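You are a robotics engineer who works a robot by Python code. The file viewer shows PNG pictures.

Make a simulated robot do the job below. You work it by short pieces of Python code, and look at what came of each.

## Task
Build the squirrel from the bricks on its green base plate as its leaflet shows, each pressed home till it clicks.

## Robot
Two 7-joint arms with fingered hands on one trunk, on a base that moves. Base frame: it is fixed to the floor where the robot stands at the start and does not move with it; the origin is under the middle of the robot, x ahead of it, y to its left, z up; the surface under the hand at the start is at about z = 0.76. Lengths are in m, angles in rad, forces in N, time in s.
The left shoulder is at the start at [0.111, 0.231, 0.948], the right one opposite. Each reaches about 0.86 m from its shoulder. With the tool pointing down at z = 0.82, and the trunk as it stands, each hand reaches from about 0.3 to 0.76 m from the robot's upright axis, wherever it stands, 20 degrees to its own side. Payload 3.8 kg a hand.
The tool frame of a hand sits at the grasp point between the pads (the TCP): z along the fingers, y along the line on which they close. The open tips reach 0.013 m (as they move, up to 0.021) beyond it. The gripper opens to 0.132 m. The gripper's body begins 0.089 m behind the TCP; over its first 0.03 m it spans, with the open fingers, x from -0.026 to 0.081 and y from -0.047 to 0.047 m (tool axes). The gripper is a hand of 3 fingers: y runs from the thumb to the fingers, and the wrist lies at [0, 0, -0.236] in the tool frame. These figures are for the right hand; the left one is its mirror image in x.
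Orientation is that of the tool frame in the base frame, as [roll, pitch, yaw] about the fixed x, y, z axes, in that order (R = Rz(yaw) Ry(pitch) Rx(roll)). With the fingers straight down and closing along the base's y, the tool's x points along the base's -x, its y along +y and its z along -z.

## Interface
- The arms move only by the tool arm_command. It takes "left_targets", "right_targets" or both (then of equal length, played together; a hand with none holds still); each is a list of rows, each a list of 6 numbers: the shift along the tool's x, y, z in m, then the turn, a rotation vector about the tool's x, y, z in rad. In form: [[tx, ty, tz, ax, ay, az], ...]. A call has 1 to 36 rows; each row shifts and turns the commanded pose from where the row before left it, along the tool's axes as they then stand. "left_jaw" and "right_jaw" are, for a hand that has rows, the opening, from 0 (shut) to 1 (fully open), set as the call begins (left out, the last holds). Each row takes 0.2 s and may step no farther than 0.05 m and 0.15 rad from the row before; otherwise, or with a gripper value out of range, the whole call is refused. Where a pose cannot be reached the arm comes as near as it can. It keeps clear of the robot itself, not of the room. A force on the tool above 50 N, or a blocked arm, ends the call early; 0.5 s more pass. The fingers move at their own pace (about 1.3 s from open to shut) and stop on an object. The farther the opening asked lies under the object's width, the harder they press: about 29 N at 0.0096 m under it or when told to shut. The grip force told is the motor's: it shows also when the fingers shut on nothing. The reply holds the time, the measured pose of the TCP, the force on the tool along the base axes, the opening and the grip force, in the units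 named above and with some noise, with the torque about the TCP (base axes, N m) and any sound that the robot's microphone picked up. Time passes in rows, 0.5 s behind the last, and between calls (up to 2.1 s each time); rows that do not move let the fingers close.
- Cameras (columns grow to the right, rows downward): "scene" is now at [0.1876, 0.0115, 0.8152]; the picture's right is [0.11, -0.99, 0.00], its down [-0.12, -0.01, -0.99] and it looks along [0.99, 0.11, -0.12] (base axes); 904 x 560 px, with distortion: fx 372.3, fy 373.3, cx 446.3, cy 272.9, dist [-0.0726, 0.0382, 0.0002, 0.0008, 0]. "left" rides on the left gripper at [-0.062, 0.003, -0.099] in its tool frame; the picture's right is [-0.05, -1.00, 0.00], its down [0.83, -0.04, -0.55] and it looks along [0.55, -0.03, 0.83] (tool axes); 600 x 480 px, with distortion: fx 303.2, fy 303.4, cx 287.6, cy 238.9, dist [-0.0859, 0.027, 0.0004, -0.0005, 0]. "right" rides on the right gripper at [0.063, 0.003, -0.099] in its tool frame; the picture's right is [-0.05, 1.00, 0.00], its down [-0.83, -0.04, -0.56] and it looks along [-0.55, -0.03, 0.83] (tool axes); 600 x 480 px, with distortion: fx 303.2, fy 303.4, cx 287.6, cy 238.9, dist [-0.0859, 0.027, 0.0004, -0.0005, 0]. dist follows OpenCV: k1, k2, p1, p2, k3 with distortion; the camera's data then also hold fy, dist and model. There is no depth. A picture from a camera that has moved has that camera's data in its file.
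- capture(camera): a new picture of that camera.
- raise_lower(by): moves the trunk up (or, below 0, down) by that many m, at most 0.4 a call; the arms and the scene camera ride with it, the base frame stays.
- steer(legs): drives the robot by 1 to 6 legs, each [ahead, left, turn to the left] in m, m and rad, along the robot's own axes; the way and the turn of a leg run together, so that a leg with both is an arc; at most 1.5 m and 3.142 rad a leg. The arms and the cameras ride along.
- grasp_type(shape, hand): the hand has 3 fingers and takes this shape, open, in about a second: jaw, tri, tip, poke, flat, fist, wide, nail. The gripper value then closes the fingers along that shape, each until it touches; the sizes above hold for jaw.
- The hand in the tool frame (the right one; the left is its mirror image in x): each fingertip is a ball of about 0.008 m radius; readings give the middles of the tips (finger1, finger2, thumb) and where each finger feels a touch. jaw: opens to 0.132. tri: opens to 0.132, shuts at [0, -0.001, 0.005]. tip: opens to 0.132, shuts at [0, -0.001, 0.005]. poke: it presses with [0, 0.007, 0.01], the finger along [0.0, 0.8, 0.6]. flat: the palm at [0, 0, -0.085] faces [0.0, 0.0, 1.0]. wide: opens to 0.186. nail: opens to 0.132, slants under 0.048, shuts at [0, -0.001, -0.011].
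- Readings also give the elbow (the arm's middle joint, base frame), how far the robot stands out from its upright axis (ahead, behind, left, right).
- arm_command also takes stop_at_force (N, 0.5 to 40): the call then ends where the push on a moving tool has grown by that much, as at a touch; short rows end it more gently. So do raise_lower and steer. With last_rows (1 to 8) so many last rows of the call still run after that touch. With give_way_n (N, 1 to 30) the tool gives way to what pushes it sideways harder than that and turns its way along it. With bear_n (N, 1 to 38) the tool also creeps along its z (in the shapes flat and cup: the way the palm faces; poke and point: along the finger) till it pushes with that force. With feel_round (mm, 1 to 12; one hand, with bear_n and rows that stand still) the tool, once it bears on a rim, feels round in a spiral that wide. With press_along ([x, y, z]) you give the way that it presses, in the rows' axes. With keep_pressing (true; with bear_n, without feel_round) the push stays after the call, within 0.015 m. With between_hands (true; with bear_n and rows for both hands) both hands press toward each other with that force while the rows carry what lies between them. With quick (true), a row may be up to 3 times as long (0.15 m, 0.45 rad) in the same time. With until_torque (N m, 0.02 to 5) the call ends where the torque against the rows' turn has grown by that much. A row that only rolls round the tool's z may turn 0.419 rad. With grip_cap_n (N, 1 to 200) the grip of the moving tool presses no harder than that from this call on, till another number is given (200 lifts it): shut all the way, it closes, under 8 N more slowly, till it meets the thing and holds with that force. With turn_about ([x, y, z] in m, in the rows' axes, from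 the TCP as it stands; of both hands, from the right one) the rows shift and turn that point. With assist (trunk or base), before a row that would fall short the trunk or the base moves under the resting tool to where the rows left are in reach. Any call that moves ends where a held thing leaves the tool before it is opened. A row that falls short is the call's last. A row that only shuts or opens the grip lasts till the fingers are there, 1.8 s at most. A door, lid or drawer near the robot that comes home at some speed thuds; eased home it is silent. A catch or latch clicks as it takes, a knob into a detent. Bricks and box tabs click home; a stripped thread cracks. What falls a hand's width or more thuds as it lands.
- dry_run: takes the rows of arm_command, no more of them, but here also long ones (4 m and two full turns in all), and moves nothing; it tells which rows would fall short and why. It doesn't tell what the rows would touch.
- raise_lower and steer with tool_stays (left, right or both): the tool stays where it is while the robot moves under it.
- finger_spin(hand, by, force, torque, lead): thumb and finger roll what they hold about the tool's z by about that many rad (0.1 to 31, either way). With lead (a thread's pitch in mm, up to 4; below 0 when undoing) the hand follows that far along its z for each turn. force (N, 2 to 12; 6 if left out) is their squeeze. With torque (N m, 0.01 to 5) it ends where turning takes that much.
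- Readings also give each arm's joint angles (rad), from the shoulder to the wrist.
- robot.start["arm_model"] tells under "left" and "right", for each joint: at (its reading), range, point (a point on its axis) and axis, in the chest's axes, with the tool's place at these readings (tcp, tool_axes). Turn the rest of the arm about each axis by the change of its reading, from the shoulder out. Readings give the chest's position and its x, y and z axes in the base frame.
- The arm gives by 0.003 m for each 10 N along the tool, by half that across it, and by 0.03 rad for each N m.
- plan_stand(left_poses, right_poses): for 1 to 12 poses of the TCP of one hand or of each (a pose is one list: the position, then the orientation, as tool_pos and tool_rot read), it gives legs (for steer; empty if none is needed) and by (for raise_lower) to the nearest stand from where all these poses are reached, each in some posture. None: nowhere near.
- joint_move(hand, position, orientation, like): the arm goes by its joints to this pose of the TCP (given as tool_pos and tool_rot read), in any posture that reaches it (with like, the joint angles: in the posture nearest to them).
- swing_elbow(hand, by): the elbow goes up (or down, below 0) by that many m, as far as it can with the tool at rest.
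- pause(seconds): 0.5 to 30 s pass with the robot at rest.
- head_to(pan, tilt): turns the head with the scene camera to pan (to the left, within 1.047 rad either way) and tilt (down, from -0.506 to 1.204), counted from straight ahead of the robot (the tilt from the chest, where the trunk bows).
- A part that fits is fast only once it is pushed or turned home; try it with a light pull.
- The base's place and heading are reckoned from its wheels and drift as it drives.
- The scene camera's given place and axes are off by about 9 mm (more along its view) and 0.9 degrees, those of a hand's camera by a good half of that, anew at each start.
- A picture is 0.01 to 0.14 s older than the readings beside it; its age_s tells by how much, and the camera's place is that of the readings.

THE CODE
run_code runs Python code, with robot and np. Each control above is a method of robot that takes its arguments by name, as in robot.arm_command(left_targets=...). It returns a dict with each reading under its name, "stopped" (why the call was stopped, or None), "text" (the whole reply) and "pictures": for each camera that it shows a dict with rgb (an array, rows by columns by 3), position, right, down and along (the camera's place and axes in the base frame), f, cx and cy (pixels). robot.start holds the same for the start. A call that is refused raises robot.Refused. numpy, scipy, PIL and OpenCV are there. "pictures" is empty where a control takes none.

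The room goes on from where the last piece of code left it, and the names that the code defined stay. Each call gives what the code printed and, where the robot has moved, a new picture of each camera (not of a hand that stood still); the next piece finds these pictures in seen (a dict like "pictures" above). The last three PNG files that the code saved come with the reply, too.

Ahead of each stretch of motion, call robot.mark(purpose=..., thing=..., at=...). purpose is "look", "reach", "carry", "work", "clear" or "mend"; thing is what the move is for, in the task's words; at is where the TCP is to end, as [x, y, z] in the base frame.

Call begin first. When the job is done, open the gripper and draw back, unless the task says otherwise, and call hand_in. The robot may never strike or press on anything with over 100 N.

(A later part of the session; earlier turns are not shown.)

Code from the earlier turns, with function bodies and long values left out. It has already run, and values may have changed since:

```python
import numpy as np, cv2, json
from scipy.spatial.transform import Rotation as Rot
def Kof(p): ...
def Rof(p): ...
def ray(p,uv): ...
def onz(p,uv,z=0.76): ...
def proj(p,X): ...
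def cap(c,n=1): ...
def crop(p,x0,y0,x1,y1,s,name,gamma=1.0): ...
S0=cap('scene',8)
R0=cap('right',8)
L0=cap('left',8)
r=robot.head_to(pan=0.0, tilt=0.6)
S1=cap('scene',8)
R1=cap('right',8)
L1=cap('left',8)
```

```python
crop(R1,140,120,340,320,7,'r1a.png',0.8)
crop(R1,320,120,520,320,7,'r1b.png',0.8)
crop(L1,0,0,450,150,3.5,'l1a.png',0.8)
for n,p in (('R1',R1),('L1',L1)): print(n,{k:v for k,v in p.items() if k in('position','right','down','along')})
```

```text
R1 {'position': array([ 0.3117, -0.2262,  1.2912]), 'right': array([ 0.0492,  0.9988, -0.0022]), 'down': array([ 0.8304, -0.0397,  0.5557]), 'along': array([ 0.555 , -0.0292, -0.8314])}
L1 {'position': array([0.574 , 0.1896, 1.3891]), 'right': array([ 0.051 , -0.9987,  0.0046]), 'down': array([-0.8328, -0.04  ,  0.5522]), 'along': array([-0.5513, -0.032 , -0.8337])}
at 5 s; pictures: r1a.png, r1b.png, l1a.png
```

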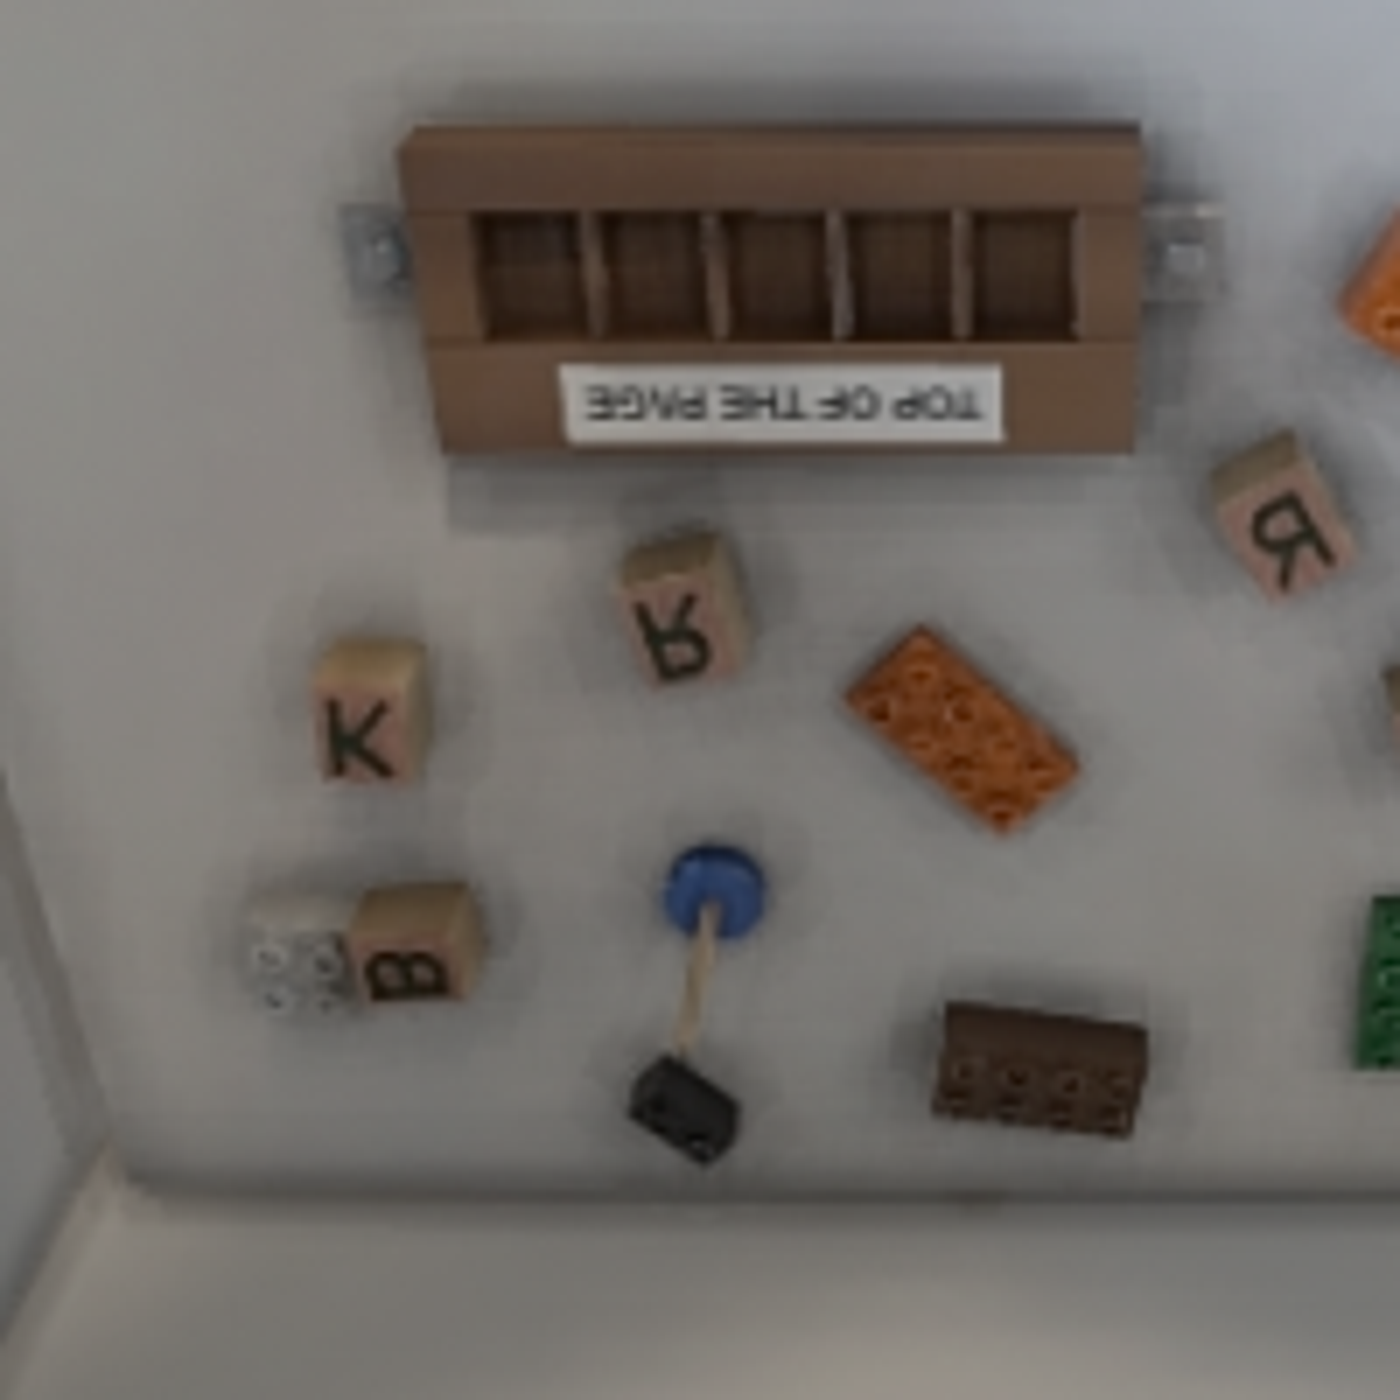

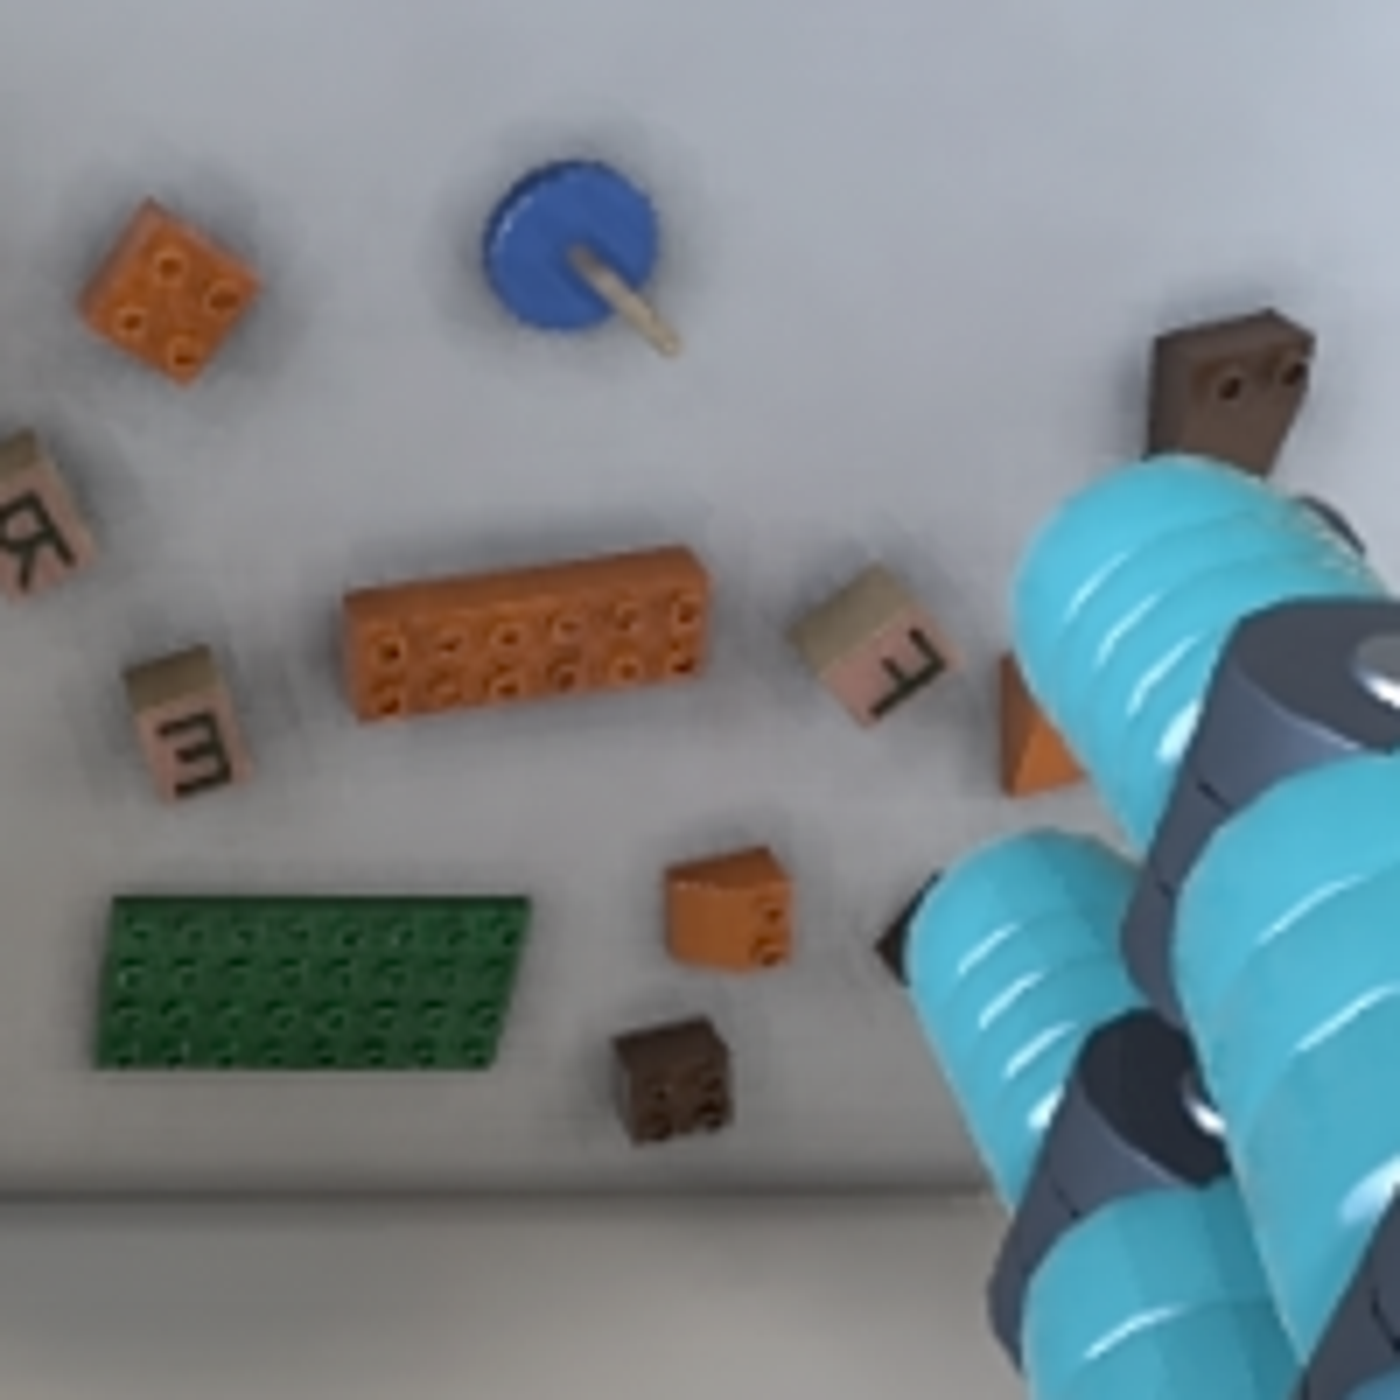

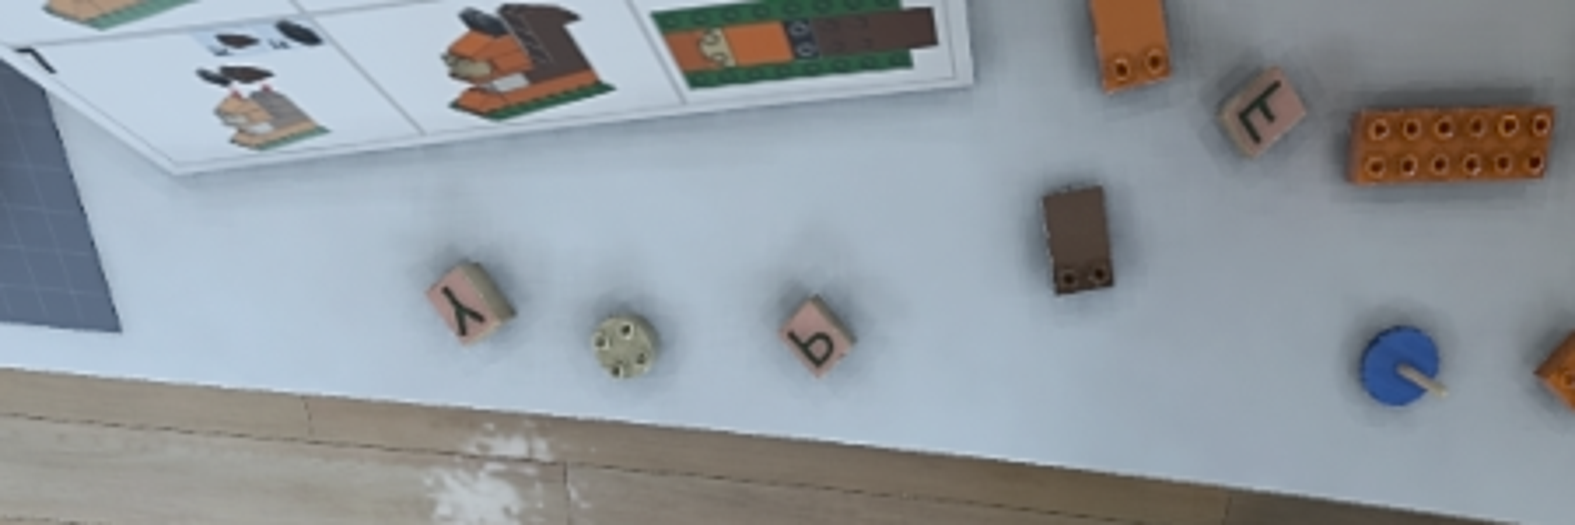

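```python
import os,time
from scipy.optimize import least_squares
print(os.cpu_count())
def cv(x0,y0,s,pts): return [(x0+X/s-0.5,y0+Y/s-0.5) for X,Y in pts]
views={'S0':(S0,'scene'),'S1':(S1,'scene'),'R0':(R0,'right'),'R1':(R1,'right'),'L0':(L0,'left'),'L1':(L1,'left')}
sb=lambda p:cv(280,170,5,p); sc=lambda p:cv(560,160,5,p); r0=lambda p:cv(100,150,3.5,p); l0=lambda p:cv(0,0,2.5,p)
r1a=lambda p:cv(140,120,7,p); r1b=lambda p:cv(320,120,7,p); l1=lambda p:cv(0,0,3.5,p)
# local stud coords in pitch units (u along length, v across)
obs=[]
def add(name,view,loc,uv):
    for l,q in zip(loc,uv): obs.append((name,view,l,q))
# 2x6: u=+y, v=-x
far=[(2.5-i,-.5) for i in range(6)]; near=[(2.5-i,.5) for i in range(6)]
add('o26','S1',far+near,sb([(848,350),(917,347),(985,344),(1052,341),(1120,338),(1186,335),(856,385),(927,381),(996,377),(1067,373),(1137,370),(1206,366)]))
add('o26','L0',far+near,l0([(1146,88),(1183,87),(1219,85),(1256,84),(1293,83),(1330,81),(1137,130),(1174,129),(1209,128),(1245,127),(1280,126),(1315,125)]))
add('o26','L1',far+near,l1([(1379,128),(1412,127),(1444,126),(1478,125),(1510,124),(1542,123),(1376,166),(1408,165),(1440,164),(1472,163),(1503,162),(1535,161)]))
add('o26','R0',near[::-1][:4]+far[::-1][:3],r0([(1122,524),(1166,520),(1211,515),(1255,508),(1117,555),(1161,550),(1206,545)]))
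add('o26','R1',near[::-1]+far[::-1],r1b([(390,650),(450,643),(509,635),(568,627),(627,620),(685,612),(388,700),(447,692),(507,684),(566,676),(625,668),(683,660)]))
q=[(.5,-.5),(-.5,-.5),(.5,.5),(-.5,.5)]
add('o22','S1',q,sc([(191,645),(278,673),(168,690),(257,719)]))
add('o22','R0',q,r0([(986,337),(946,314),(1021,298),(981,274)]))
add('o22','R1',q,r1b([(180,354),(129,321),(221,298),(169,265)]))
add('o22','L0',q,l0([(1346,333),(1360,353),(1317,357),(1331,376)]))
f4=[(1.5-i,-.5) for i in range(4)]; n4=[(1.5-i,.5) for i in range(4)]
add('op24','S1',f4+n4,sc([(451,368),(514,392),(577,414),(645,440),(426,387),(487,409),(551,434),(620,461)]))
add('op24','R0',f4+n4,r0([(638,615),(610,597),(578,577),(547,555),(669,598),(640,577),(610,555),(577,532)]))
add('b24','S1',f4+n4,sc([(212,161),(267,166),(321,170),(377,176),(219,181),(273,185),(330,191),(386,196)]))
add('b24','R0',f4+n4,r0([(716,796),(680,793),(644,790),(607,787),(722,778),(686,775),(648,772),(611,770)]))
add('b24','R1',f4+n4,r1a([(1112,1122),(1060,1117),(1008,1112),(956,1107),(1122,1088),(1070,1083),(1017,1078),(964,1073)]))
add('k12','S1',[(0,.5),(0,-.5)],sc([(620,163),(676,177)]))
add('k12','R1',[(0,.5),(0,-.5)],r1a([(700,1143),(658,1112)]))
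add('w22','R0',q,r0([(160,729),(126,724),(157,709),(121,703)]))
add('w22','R1',q,r1a([(332,1003),(278,1000),(325,964),(268,958)]))
# slopes: u points from stud end to the low end
add('os23','S1',[(-1,.5),(-1,-.5)],sb([(308,318),(375,311)]))
add('os23','L0',[(-1,.5),(-1,-.5)],l0([(853,14),(893,7)]))
add('os23','L1',[(-1,.5),(-1,-.5)],l1([(1121,68),(1154,62)]))
add('bs23','S1',[(-1,.5),(-1,-.5)],sb([(108,544),(190,536)]))
add('bs23','L0',[(-1,.5),(-1,-.5)],l0([(788,251),(821,246)]))
add('bs23','L1',[(-1,.5),(-1,-.5)],l1([(1069,278),(1099,273)]))
add('bs23','R1',[(-1,.5),(-1,-.5)],r1b([(1295,371),(1231,386)]))
add('os22','S1',[(-.5,.5),(-.5,-.5)],sb([(678,171),(688,190)]))
add('os22','R1',[(-.5,.5),(-.5,-.5)],r1b([(767,952),(771,912)]))
add('b22a','S1',q,sb([(442,145),(490,154),(410,165),(458,175)]))
add('b22b','S1',q,sb([(713,85),(765,81),(724,105),(775,101)]))
add('b22b','R1',q,r1b([(710,1118),(658,1128),(710,1088),(658,1097)]))
add('t22','L0',q,l0([(306,308),(324,339),(280,319),(299,349)]))
add('t22','L1',q,l1([(628,329),(641,359),(601,342),(616,371)]))
add('base','S1',[(3.5-i,-1.5) for i in range(8)],sb([(959,148),(1013,150),(1067,152),(1120,154),(1174,156),(1227,158),(1281,160),(1334,162)]))
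add('base','R0',[(-3.5+i,-1.5) for i in range(8)]+[(-3.5+i,1.5) for i in range(8)],r0([(901,745),(936,745),(971,744),(1006,744),(1041,743),(1076,743),(1110,742),(1145,742),(919,680),(956,680),(993,679),(1029,679),(1066,678),(1102,678),(1139,677),(1175,677)]))
init={'o26':(.6,-.04,1.57),'o22':(.48,-.13,1.0),'op24':(.63,-.27,0.8),'b24':(.78,-.25,1.45),'k12':(.78,-.37,-.7),'w22':(.72,-.48,1.5),'os23':(.63,.13,0.),'bs23':(.53,.15,0.),'os22':(.7,.04,-1.57),'b22a':(.72,.12,1.),'b22b':(.78,.03,1.6),'t22':(.45,.36,1.2),'base':(.73,-.08,1.57)}
names=list(init)
def corr(p,d):
    q=dict(p); R=Rof(p); R2=R@Rot.from_rotvec(d[3:]).as_matrix()
    q['position']=p['position']+R@d[:3]; q['right'],q['down'],q['along']=R2.T
    return q
camn=['scene','right','left']
def res(x):
    zt,pit=x[:2]; C={c:x[2+6*i:8+6*i] for i,c in enumerate(camn)}
    O={n:x[20+3*i:23+3*i] for i,n in enumerate(names)}
    V={k:corr(p,C[c]) for k,(p,c) in views.items()}
    out=[]
    for n,v,l,q in obs:
        a,b,t=O[n]; h=(0.4 if n in('base','op24') else 1.2)*pit+0.24*pit
        X=[a+pit*(l[0]*np.cos(t)-l[1]*np.sin(t)),b+pit*(l[0]*np.sin(t)+l[1]*np.cos(t)),zt+h]
        out+=list((proj(V[v],X)[0]-q)/0.5)
    for c in camn:
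        s=1 if c=='scene' else .55
        out+=list(C[c][:3]/(0.006*s))+list(C[c][3:]/(0.01*s))
    out.append((zt-.76)/.01)
    return np.array(out)
x0=np.r_[.76,.016,np.zeros(18),np.concatenate([init[n] for n in names])]
sol=least_squares(res,x0,loss='soft_l1',x_scale='jac'); x=sol.x
print('zt,pitch',x[:2]); 
for i,c in enumerate(camn): print(c,x[2+6*i:8+6*i])
for i,n in enumerate(names): print(n,x[20+3*i:22+3*i],np.degrees(x[22+3*i]).round(1))
rr=res(x)[:2*len(obs)].reshape(-1,2)*.5
from collections import defaultdict
D=defaultdict(list)
for o,e in zip(obs,rr): D[o[:2]].append(e)
for k,v in D.items(): print(k,np.mean(v,0).round(2),np.std(v,0).round(2))
```

```text
2
zt,pitch [0.7641 0.0161]
scene [-0.0102  0.0064  0.02    0.004   0.0018 -0.0033]
right [-0.0011 -0.0029 -0.0005  0.0052  0.0023  0.0024]
left [ 0.0008  0.0002 -0.0058 -0.0111 -0.0002 -0.0069]
o26 [ 0.5925 -0.0337] 96.4
o22 [ 0.491  -0.1372] 55.9
op24 [ 0.6173 -0.2635] 41.4
b24 [ 0.7373 -0.2474] 78.5
k12 [ 0.7458 -0.3603] -46.1
w22 [ 0.682  -0.4673] 79.5
os23 [0.6289 0.1324] 12.7
bs23 [0.5347 0.1498] 12.0
os22 [0.6925 0.0439] -77.3
b22a [0.7059 0.1187] 66.1
b22b [0.7574 0.038 ] 103.1
t22 [0.4704 0.3919] 22.4
base [ 0.7166 -0.0822] 86.5
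('o26', 'S1') [0.01 0.12] [0.12 0.17]
('o26', 'L0') [-0.07 -0.05] [0.17 0.14]
('o26', 'L1') [ 0.03 -0.06] [0.15 0.12]
('o26', 'R0') [-0.07  0.04] [0.21 0.26]
('o26', 'R1') [-0.02 -0.1 ] [0.14 0.21]
('o22', 'S1') [ 0.09 -0.14] [0.16 0.22]
('o22', 'R0') [0.06 0.15] [0.16 0.32]
('o22', 'R1') [ 0.3  -0.02] [0.12 0.18]
('o22', 'L0') [0.18 0.23] [0.25 0.12]
('op24', 'S1') [-0.21  0.07] [0.16 0.2 ]
('op24', 'R0') [-0.31 -0.09] [0.37 0.3 ]
('b24', 'S1') [ 0.03 -0.33] [0.24 0.09]
('b24', 'R0') [ 0.03 -0.17] [0.3  0.39]
('b24', 'R1') [-0.   -0.18] [0.18 0.41]
('k12', 'S1') [0.14 0.26] [0.01 0.11]
('k12', 'R1') [0.24 0.42] [0.11 0.31]
('w22', 'R0') [ 0.27 -0.07] [0.47 0.41]
('w22', 'R1') [-0.31  0.03] [0.41 0.19]
('os23', 'S1') [-0.15  0.04] [0.09 0.01]
('os23', 'L0') [ 0.08 -0.07] [0.13 0.01]
('os23', 'L1') [0.08 0.08] [0.08 0.01]
('bs23', 'S1') [-0.15 -0.31] [0.08 0.12]
('bs23', 'L0') [0.08 0.13] [0.27 0.03]
('bs23', 'L1') [-0.22  0.14] [0.12 0.01]
('bs23', 'R1') [-0.5   0.06] [0.13 0.08]
('os22', 'S1') [0.1  0.32] [0.12 0.45]
('os22', 'R1') [0.25 0.17] [0.33 0.14]
('b22a', 'S1') [ 0. -0.] [0.04 0.06]
('b22b', 'S1') [-0.03 -0.17] [0.14 0.1 ]
('b22b', 'R1') [-0.04 -0.28] [0.16 0.5 ]
('t22', 'L0') [ 0.27 -0.15] [0.16 0.19]
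('t22', 'L1') [-0.47  0.19] [0.17 0.22]
('base', 'S1') [0.16 0.18] [0.09 0.12]
('base', 'R0') [0.09 0.17] [0.16 0.31]
at 5 s; pictures: none, as the robot has not moved
```

```python
CAL={c:x[2+6*i:8+6*i].copy() for i,c in enumerate(camn)}
POSE={n:x[20+3*i:23+3*i].copy() for i,n in enumerate(names)}
ZT=0.764
V={k:corr(p,CAL[c]) for k,(p,c) in views.items()}
def tri(*pairs):
    A=np.zeros((3,3)); b=np.zeros(3)
    for v,uv in pairs:
        p=V[v] if isinstance(v,str) else v
        d=ray(p,uv)[0]; M=np.eye(3)-np.outer(d,d); A+=M; b+=M@p['position']
    return np.linalg.solve(A,b)
print('top1 tip',tri(('L0',l0([(1208,386)])),('S1',sb([(1102,395)])),('R1',r1b([(671,350)]))))
print('top2 tip',tri(('R0',r0([(406,812)])),('S1',sc([(820,88)]))))
print('top2 base',tri(('R0',r0([(430,668)])),('S1',sc([(727,318)]))))
print('E',tri(('R0',r0([(972,597)])),('S1',sb([(1408,295)])),('R1',r1b([(192,750)]))))
print('F',tri(('L0',l0([(1016,68)])),('S1',sb([(595,325)])),('R1',r1b([(895,672)]))))
for n,uv in dict(R1=(862,467),R2=(388,527),K=(160,585),B=(214,718)).items(): print(n,onz(V['R0'],r0([uv]),0.791))
for n,uv in dict(P=(508,320),Y=(123,284)).items(): print(n,onz(V['L0'],l0([uv]),0.791))
print('B corners',onz(V['R0'],r0([(170,700),(255,698),(262,735),(180,738)]),0.791))
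print('B corners R1',onz(V['R1'],r1a([(352,945),(458,938),(468,998),(366,1006)]),0.791))
print('E corners',onz(V['R1'],r1b([(135,712),(222,695),(250,785),(165,803)]),0.791))
print('far edge S1',onz(V['S1'],sb([(20,75),(600,88),(1490,107)])+sc([(50,155),(500,168),(1100,195),(1205,215)]),ZT))
print('far edge R1',onz(V['R1'],r1a([(160,1185),(700,1190),(1390,1195)])+r1b([(900,1190)]),ZT))
print('right edge R1',onz(V['R1'],[(106,106),(125,180),(155,285)],ZT))
print('near edge',onz(V['R1'],[(106,106),(300,103),(590,111)],ZT), onz(V['L1'],[(0,104),(300,133),(590,172)],ZT))
# wall corner (vertical line)
def vline(v,uv):
    d=ray(V[v],uv); return V[v]['position'][:2], d[:,:2]/np.linalg.norm(d[:,:2],axis=1)[:,None]
print(vline('S1',sc([(1205,215),(1270,110),(1335,0)])+[(900,42)]), vline('R1',r1a([(110,1150),(50,1275),(0,1375)])+[(115,362)]))
print('leaflet bottom',onz(V['L1'],l1([(972,84),(178,176)]),ZT+.002))
print('leaflet top right',tri(('S0',[(351,76)]),('S1',[(263,-40)])))
crop(S1,600,0,904,280,4,'a.png',0.7); crop(R1,0,0,300,480,3,'b.png',0.7)
```

```text
top1 tip [ 0.4849 -0.0347  0.8412]
top2 tip [ 0.6645 -0.3389  0.8426]
top2 base [ 0.6654 -0.3412  0.7776]
E [ 0.6154 -0.1275  0.7929]
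F [0.5985 0.066  0.7922]
R1 [[ 0.5513 -0.172   0.791 ]]
R2 [[ 0.5708 -0.3369  0.791 ]]
K [[ 0.5975 -0.4294  0.791 ]]
B [[ 0.6785 -0.4331  0.791 ]]
P [[0.4794 0.2867 0.791 ]]
Y [[0.4903 0.4756 0.791 ]]
B corners [[ 0.6661 -0.4482  0.791 ]
 [ 0.6655 -0.4117  0.791 ]
 [ 0.6906 -0.4157  0.791 ]
 [ 0.6922 -0.4523  0.791 ]]
B corners R1 [[ 0.6665 -0.4462  0.791 ]
 [ 0.6655 -0.4141  0.791 ]
 [ 0.6877 -0.4156  0.791 ]
 [ 0.6892 -0.4472  0.791 ]]
E corners [[ 0.603  -0.1436  0.791 ]
 [ 0.5988 -0.1202  0.791 ]
 [ 0.6281 -0.1104  0.791 ]
 [ 0.6329 -0.134   0.791 ]]
far edge S1 [[ 0.8356  0.2962  0.764 ]
 [ 0.8208  0.0903  0.764 ]
 [ 0.8095 -0.2102  0.764 ]
 [ 0.8108 -0.1969  0.764 ]
 [ 0.8052 -0.35    0.764 ]
 [ 0.788  -0.5463  0.764 ]
 [ 0.7715 -0.568   0.764 ]]
far edge R1 [[ 0.7827 -0.5479  0.764 ]
 [ 0.7926 -0.3638  0.764 ]
 [ 0.8067 -0.1325  0.764 ]
 [ 0.8214  0.1347  0.764 ]]
right edge R1 [[ 0.376  -0.5325  0.764 ]
 [ 0.5077 -0.5433  0.764 ]
 [ 0.7702 -0.5622  0.764 ]]
near edge [[ 0.376  -0.5325  0.764 ]
 [ 0.3927 -0.2105  0.764 ]
 [ 0.4191  0.2889  0.764 ]] [[ 0.4478  0.7651  0.764 ]
 [ 0.4133  0.1539  0.764 ]
 [ 0.3771 -0.5248  0.764 ]]
(array([0.2182, 0.0103]), array([[ 0.6913, -0.7226],
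       [ 0.691 , -0.7229],
       [ 0.6915, -0.7224],
       [ 0.6959, -0.7181]])) (array([ 0.3089, -0.2271]), array([[ 0.8081, -0.589 ],
       [ 0.8096, -0.5869],
       [ 0.8101, -0.5863],
       [ 0.8086, -0.5884]]))
leaflet bottom [[0.6015 0.2079 0.766 ]
 [0.5467 0.6235 0.766 ]]
leaflet top right [0.8535 0.2608 1.0729]
at 5 s; pictures: a.png, b.png
```

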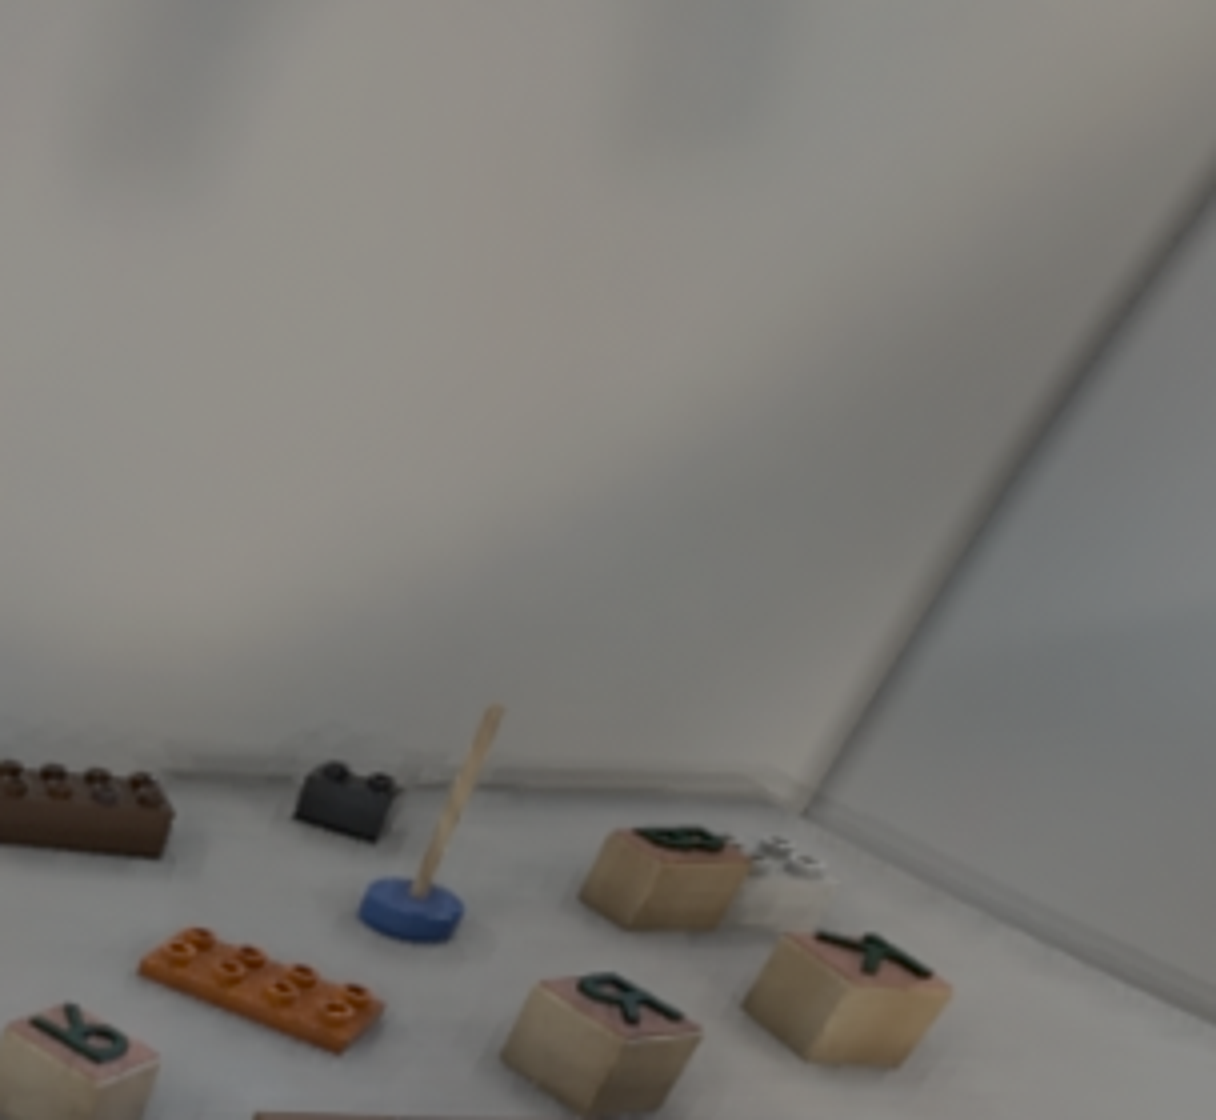

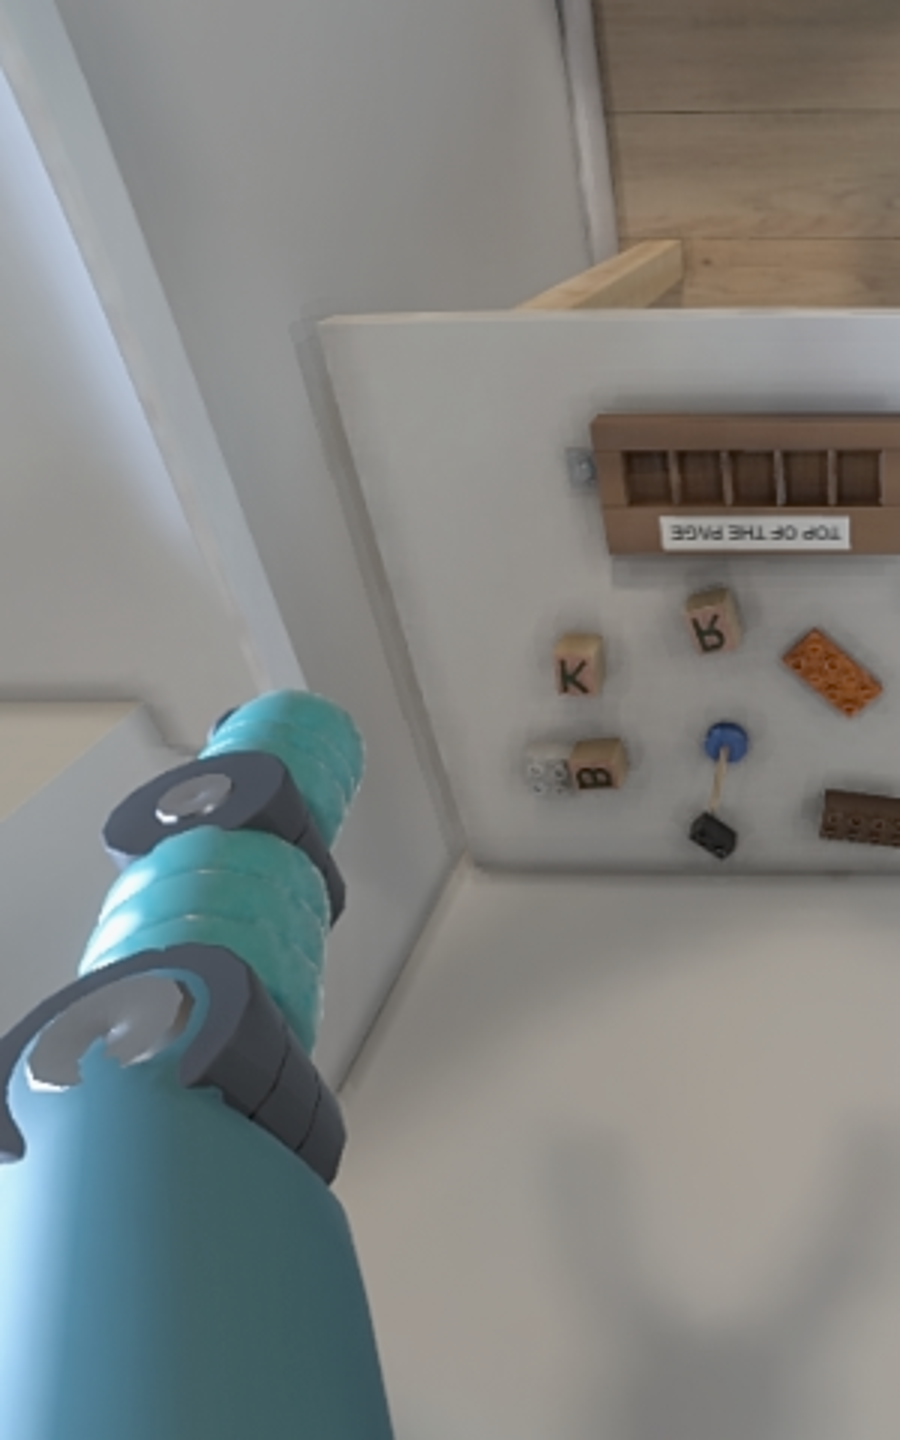

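```python
crop(S1,300,380,780,560,3,'a.png',0.7); crop(R0,120,0,300,160,6,'b.png',0.7); crop(L1,330,130,600,480,3,'c.png',0.7)
AM=robot.start['arm_model']
def fk(hand,q,chest):
    m=AM[hand]; R=np.eye(3); t=np.zeros(3); pts=[]; axs=[]
    for i in range(7):
        p=R@np.array(m['point'][i])+t; a=R@np.array(m['axis'][i]); a=a/np.linalg.norm(a)
        pts.append(p); axs.append(a)
        Ri=Rot.from_rotvec(a*(q[i]-m['at'][i])).as_matrix()
        R=Ri@R; t=Ri@(t-p)+p
    cp,cR=chest
    return cp+cR@(R@np.array(m['tcp'])+t), cR@R@np.array(m['tool_axes']).T, np.array(pts)@cR.T+cp, np.array(axs)@cR.T
def chest_of(r): return np.array(r['chest position']), np.array(r['chest axes']).T
for h in('left','right'):
    p,R,pts,ax=fk(h,r[h+'_joint angles'],chest_of(r)); print(h,p,r[h+'_tool_pos'],Rot.from_matrix(R).as_euler('xyz')); print(pts)
```

```text
left [0.5117 0.1844 1.2898] [0.5113, 0.1851, 1.2892] [-3.1373  0.0009  3.1408]
[[0.0261 0.1736 1.1526]
 [0.0474 0.232  1.1828]
 [0.1151 0.2664 1.2427]
 [0.2847 0.3197 1.3848]
 [0.364  0.2933 1.4392]
 [0.5115 0.1855 1.5262]
 [0.5115 0.1853 1.4712]]
right [ 0.3734 -0.2314  1.192 ] [0.3735, -0.2307, 1.1918] [-3.1401  0.001  -3.1412]
[[ 0.0261 -0.1742  1.1526]
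 [ 0.0512 -0.2349  1.1738]
 [ 0.1057 -0.3093  1.2032]
 [ 0.249  -0.4643  1.2882]
 [ 0.3031 -0.4003  1.3423]
 [ 0.3732 -0.2311  1.4284]
 [ 0.3732 -0.2312  1.3734]]
at 5 s; pictures: a.png, b.png, c.png
```

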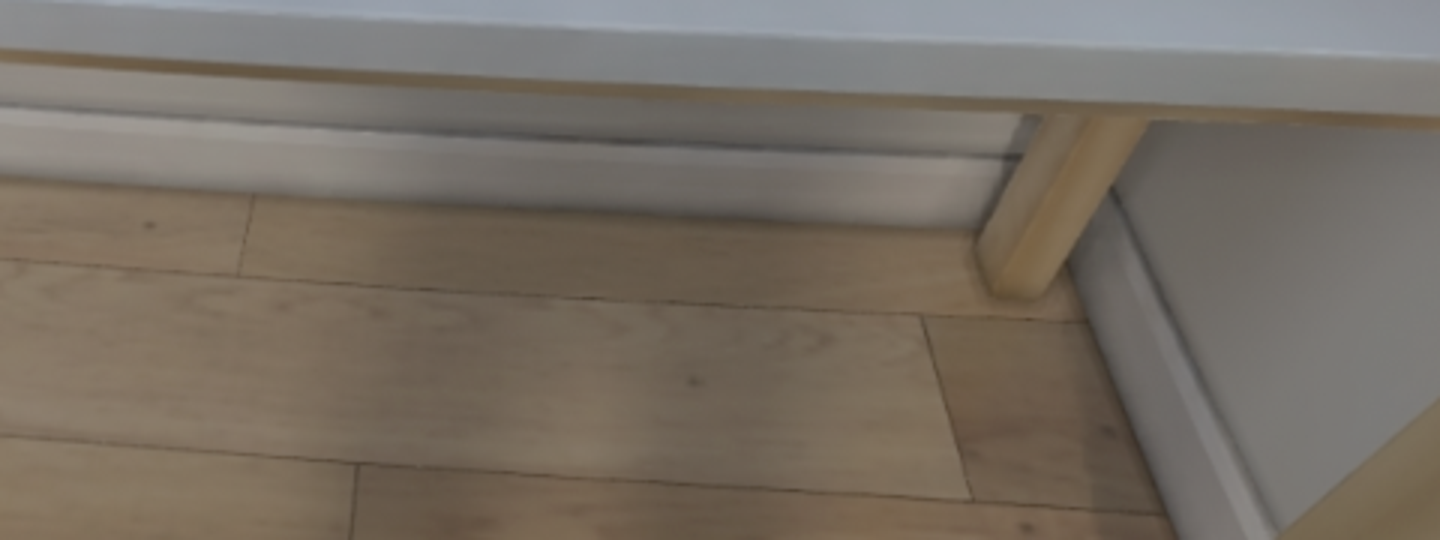

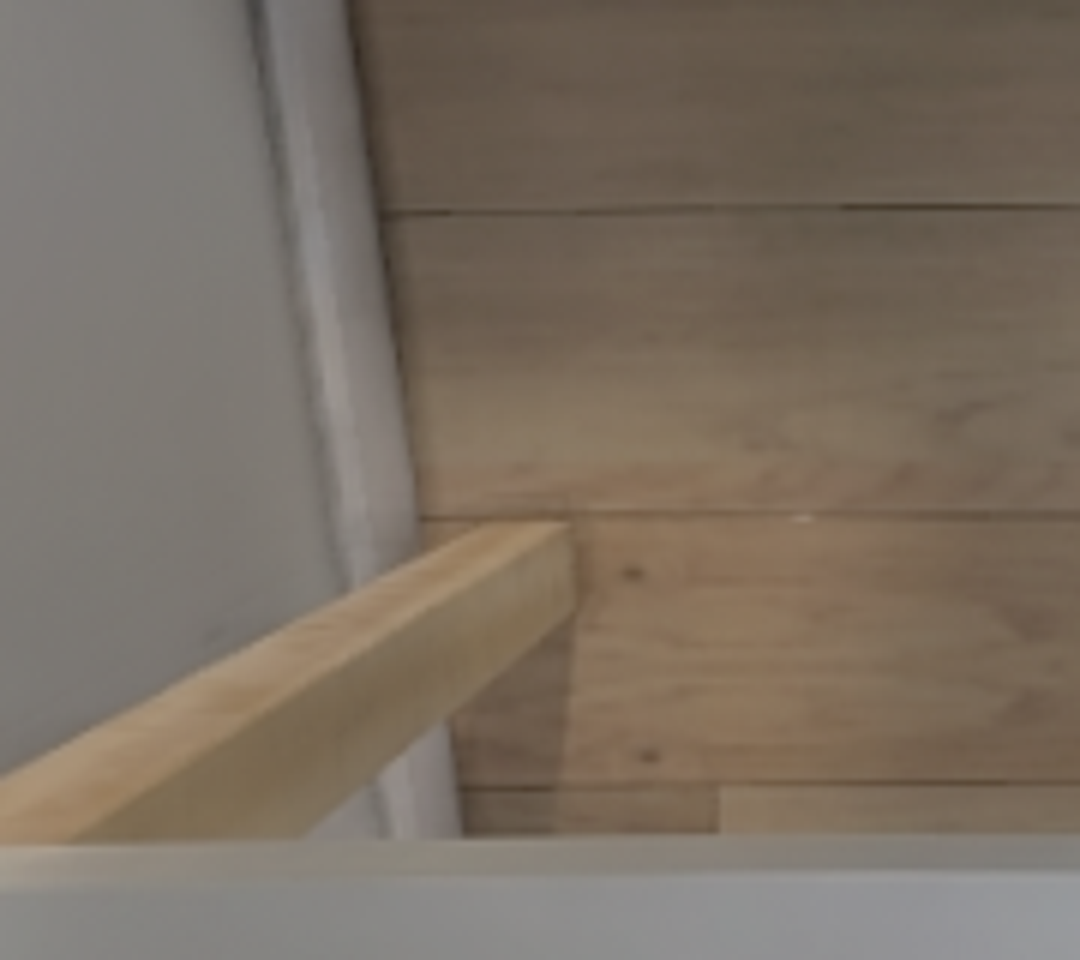

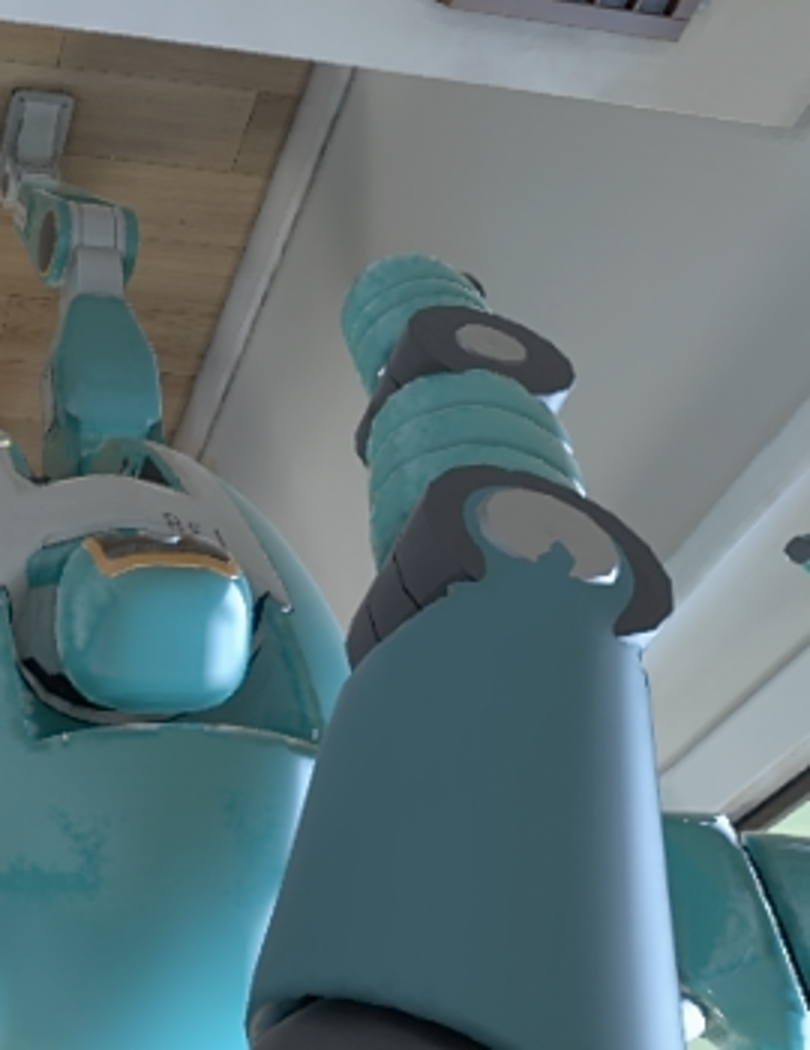

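```python
print('back skirting floor',onz(V['S1'],cv(300,380,3,[(0,177),(500,208),(970,232)]),0))
print('right skirting floor S1',onz(V['S1'],cv(300,380,3,[(1068,262),(1172,530)]),0))
print('right skirting floor R0',onz(V['R0'],cv(120,0,6,[(350,10),(383,210),(418,520),(463,830)]),0))
print('right skirting floor L1',onz(V['L1'],cv(330,130,3,[(312,65),(172,440)]),0))
for zz in(0.06,0.08,0.1):
    print(zz,onz(V['R0'],cv(120,0,6,[(255,10),(300,320),(385,830)]),zz)[:,:2].ravel(), onz(V['S1'],cv(300,380,3,[(0,105),(1000,157),(1120,200),(1275,520)]),zz)[:,:2].ravel())
def Rdown(ydir,tilt=0.0):
    # fingers down; tool +y points along heading ydir (rad); tilt about the tool's y
    y=np.array([np.cos(ydir),np.sin(ydir),0]); z=np.array([0,0,-1.]); xx=np.cross(y,z)
    return np.stack([xx,y,z],1)@Rot.from_rotvec([0,tilt,0]).as_matrix()
def pose6(p,R): return [float(v) for v in list(p)+list(Rot.from_matrix(R).as_euler('xyz'))]
rp=[pose6([.7166,-.03,.79],Rdown(0)),pose6([.7166,-.14,.89],Rdown(0)),pose6([.682,-.467,.78],Rdown(0)),pose6([.737,-.247,.78],Rdown(0)),pose6([.49,-.137,.78],Rdown(0)),pose6([.69,.044,.78],Rdown(0))]
lp=[pose6([.7166,-.12,.84],Rdown(0)),pose6([.47,.39,.78],Rdown(0)),pose6([.757,.038,.78],Rdown(1.57))]
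print(robot.plan_stand(left_poses=lp,right_poses=rp))
print(robot.plan_stand(right_poses=rp+lp))
```

```text
back skirting floor [[ 0.8277  0.4368  0.    ]
 [ 0.8024 -0.0484  0.    ]
 [ 0.7752 -0.488   0.    ]]
right skirting floor S1 [[ 0.7456 -0.5678  0.    ]
 [ 0.5406 -0.5509  0.    ]]
right skirting floor R0 [[ 0.18   -0.5333  0.    ]
 [ 0.2627 -0.5353  0.    ]
 [ 0.4059 -0.5475  0.    ]
 [ 0.5719 -0.5564  0.    ]]
right skirting floor L1 [[ 0.1746 -0.5291  0.    ]
 [-0.6083 -0.4888  0.    ]]
0.06 [ 0.1842 -0.559   0.3075 -0.5681  0.554  -0.5809] [ 0.8666  0.4353  0.8141 -0.5143  0.7699 -0.6069  0.5283 -0.5944]
0.08 [ 0.1866 -0.5524  0.3076 -0.5613  0.5491 -0.5738] [ 0.8528  0.4262  0.8013 -0.5031  0.7582 -0.5937  0.5217 -0.5815]
0.1 [ 0.1891 -0.5457  0.3076 -0.5545  0.5442 -0.5668] [ 0.8389  0.4172  0.7886 -0.4919  0.7464 -0.5805  0.5151 -0.5686]
{'stopped': None, 'text': 'legs: [[0.225, -0.075, 0.0]]\nby: -0.1', 'legs': [[0.225, -0.075, 0.0]], 'by': -0.1, 'pictures': {}}
{'stopped': None, 'text': 'legs: [[0.225, 0.15, 0.0], [0.0, 0.0, 0.262]]\nby: 0.0', 'legs': [[0.225, 0.15, 0.0], [0.0, 0.0, 0.262]], 'by': 0.0, 'pictures': {}}
at 5 s; pictures: scene
```

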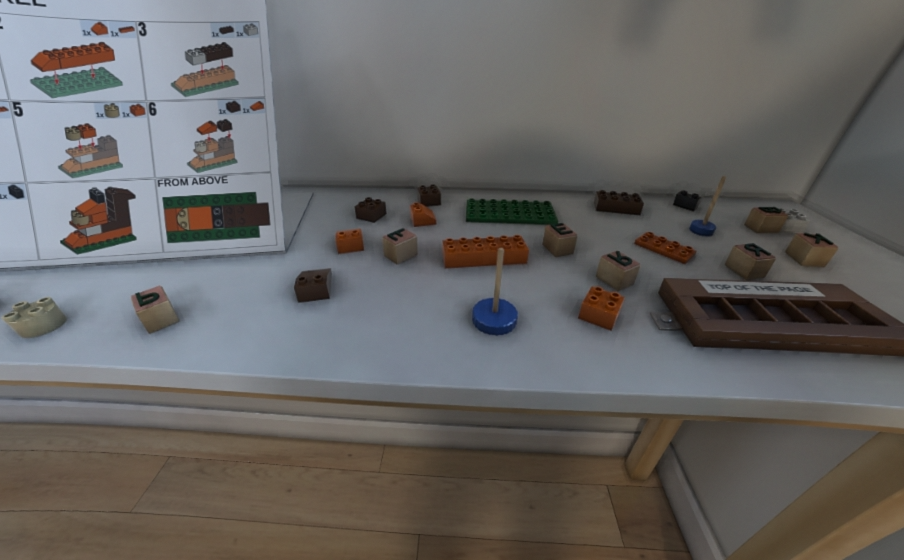

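```python
def ik(hand,p,R,chest,q0,elb=None,w=0.0):
    rg=np.array(AM[hand]['range'])
    def f(q):
        P,Rq,pts,_=fk(hand,q,chest)
        e=[*((P-p)*100),*(Rot.from_matrix(Rq@R.T).as_rotvec()*30),*((q-q0)*0.02)]
        if elb is not None: e+=list((pts[3]-elb)*w)
        return e
    s=least_squares(f,np.clip(q0,rg[:,0]+1e-3,rg[:,1]-1e-3),bounds=(rg[:,0],rg[:,1]))
    P,Rq,pts,_=fk(hand,s.x,chest)
    return s.x,np.linalg.norm(P-p),np.linalg.norm(Rot.from_matrix(Rq@R.T).as_rotvec()),pts[3],np.min(np.minimum(s.x-rg[:,0],rg[:,1]-s.x))
d=np.radians
cp,cR=chest_of(r); ch=(cp+[0.21,0.0,0],cR)
tests={'right':[('os22',[.6925,.044,.783],12.7),('pl0',[.713,-.13,.79],-3.5),('o26',[.5925,-.034,.783],6.4),('b24',[.737,-.247,.783],-11.5),('w22',[.682,-.467,.783],-10.5),('w22up',[.682,-.467,.88],-10.5),('op24',[.617,-.2635,.778],-48.6),('o22',[.491,-.137,.783],-34),('o22b',[.491,-.137,.783],56),('k12',[.746,-.36,.783],-46),('k12b',[.746,-.36,.783],44),('top',[.717,-.075,.91],-3.5)],
'left':[('b22a',[.706,.119,.783],-24),('b22a',[.706,.119,.783],156),('b22b',[.757,.038,.783],-77),('t22',[.47,.39,.783],22),('t22',[.47,.39,.783],202),('t22pl',[.715,-.114,.85],-3.5),('t22pl',[.715,-.114,.85],176.5),('os23',[.629,.132,.783],102.7),('os23',[.629,.132,.783],-77.3),('bs23',[.535,.15,.783],102),('bs23',[.535,.15,.783],-78),('tail',[.72,-.034,.9],-3.5),('tail',[.72,-.034,.9],176.5)]}
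for h,T in tests.items():
    for n,p,yd in T:
        q,e1,e2,el,mg=ik(h,np.array(p),Rdown(d(yd)),ch,np.array(r[h+'_joint angles']))
        print(h,n,yd,q.round(2),round(e1,4),round(e2,3),el.round(3),round(mg,2))
```

```text
right os22 12.7 [ 1.53  0.34 -1.34  1.26  1.33 -1.41  1.02] 0.0 0.0 [ 0.571 -0.224  1.074] 0.6
right pl0 -3.5 [ 1.37  0.77 -1.23  1.54  1.31 -1.43  1.11] 0.0 0.0 [ 0.542 -0.37   1.077] 0.58
right o26 6.4 [ 1.28  0.6  -1.21  1.87  1.14 -1.59  1.37] 0.0 0.0 [ 0.54  -0.328  1.027] 0.42
right b24 -11.5 [ 1.31  0.98 -1.22  1.48  1.39 -1.34  0.98] 0.0 0.0 [ 0.511 -0.429  1.092] 0.67
right w22 -10.5 [ 1.17  1.41 -1.29  1.46  1.62 -1.13  0.49] 0.0 0.0 [ 0.416 -0.521  1.145] 0.88
right w22up -10.5 [ 1.33  1.55 -1.28  1.56  1.7  -1.3   0.5 ] 0.0 0.0 [ 0.399 -0.529  1.193] 0.71
right op24 -48.6 [ 1.02  1.19 -1.04  1.98  1.24 -1.39  1.86] 0.0 0.0 [ 0.439 -0.495  1.079] 0.53
right o22 -34 [ 0.83  0.81 -0.95  2.35  0.95 -1.81  2.07] 0.0 0.0 [ 0.439 -0.427  0.966] 0.16
right o22b 56 [ 1.09  0.93 -1.24  2.36  1.04 -1.58  0.65] 0.0 0.0 [ 0.482 -0.436  1.033] 0.15
right k12 -46 [ 1.27  1.14 -1.23  1.35  1.5  -1.27  1.29] 0.0 0.0 [ 0.482 -0.468  1.11 ] 0.74
right k12b 44 [ 1.29  1.14 -1.27  1.35  1.52 -1.25 -0.28] 0.0 0.0 [ 0.483 -0.467  1.114] 0.75
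right top -3.5 [ 1.64  0.74 -1.24  1.55  1.52 -1.56  1.21] 0.0 0.0 [ 0.569 -0.335  1.152] 0.45
left b22a -24 [ 1.69  0.78 -1.73  1.56 -1.55  1.09 -2.43] 0.0 0.0 [0.566 0.344 1.157] 0.57
left b22a 156 [ 1.71  0.78 -1.76  1.56 -1.54  1.07  0.71] 0.0 0.0 [0.567 0.342 1.162] 0.81
left b22b -77 [ 1.9   0.53 -1.98  1.5  -1.57  0.88 -3.  ] 0.0353 0.186 [0.584 0.252 1.193] 0.0
left t22 22 [ 1.69  1.79 -2.22  2.33 -1.99  0.8  -1.78] 0.0 0.0 [0.333 0.544 1.236] 0.18
left t22 202 [ 1.57  1.8  -2.09  2.34 -1.98  0.82  1.35] 0.0 0.0 [0.329 0.546 1.232] 0.18
left t22pl -3.5 [ 1.88  0.16 -1.63  0.95 -1.36  1.29 -2.06] 0.0 0.0 [0.569 0.136 1.163] 0.56
left t22pl 176.5 [ 2.    0.14 -1.87  0.95 -1.09  1.16  1.03] 0.0 0.0 [0.564 0.121 1.193] 0.54
left os23 102.7 [ 1.63  0.91 -1.7   1.9  -1.73  1.12  0.02] 0.0 0.0 [0.548 0.386 1.154] 0.62
left os23 -77.3 [ 2.02  0.76 -2.22  1.92 -1.57  0.7  -3.  ] 0.0049 0.027 [0.566 0.316 1.246] 0.0
left bs23 102 [ 1.49  1.02 -1.64  2.25 -1.95  1.22  0.26] 0.0 0.0 [0.521 0.426 1.133] 0.27
left bs23 -78 [ 1.81  0.95 -2.01  2.24 -1.91  0.94 -2.77] 0.0 0.0 [0.546 0.387 1.202] 0.23
left tail -3.5 [ 1.91  0.46 -1.58  1.28 -1.37  1.33 -2.02] 0.0 0.0 [0.584 0.224 1.201] 0.68
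left tail 176.5 [ 2.1   0.42 -1.9   1.28 -1.07  1.12  1.04] 0.0 0.0 [0.573 0.199 1.253] 0.66
at 5 s; pictures: none, as the robot has not moved
```

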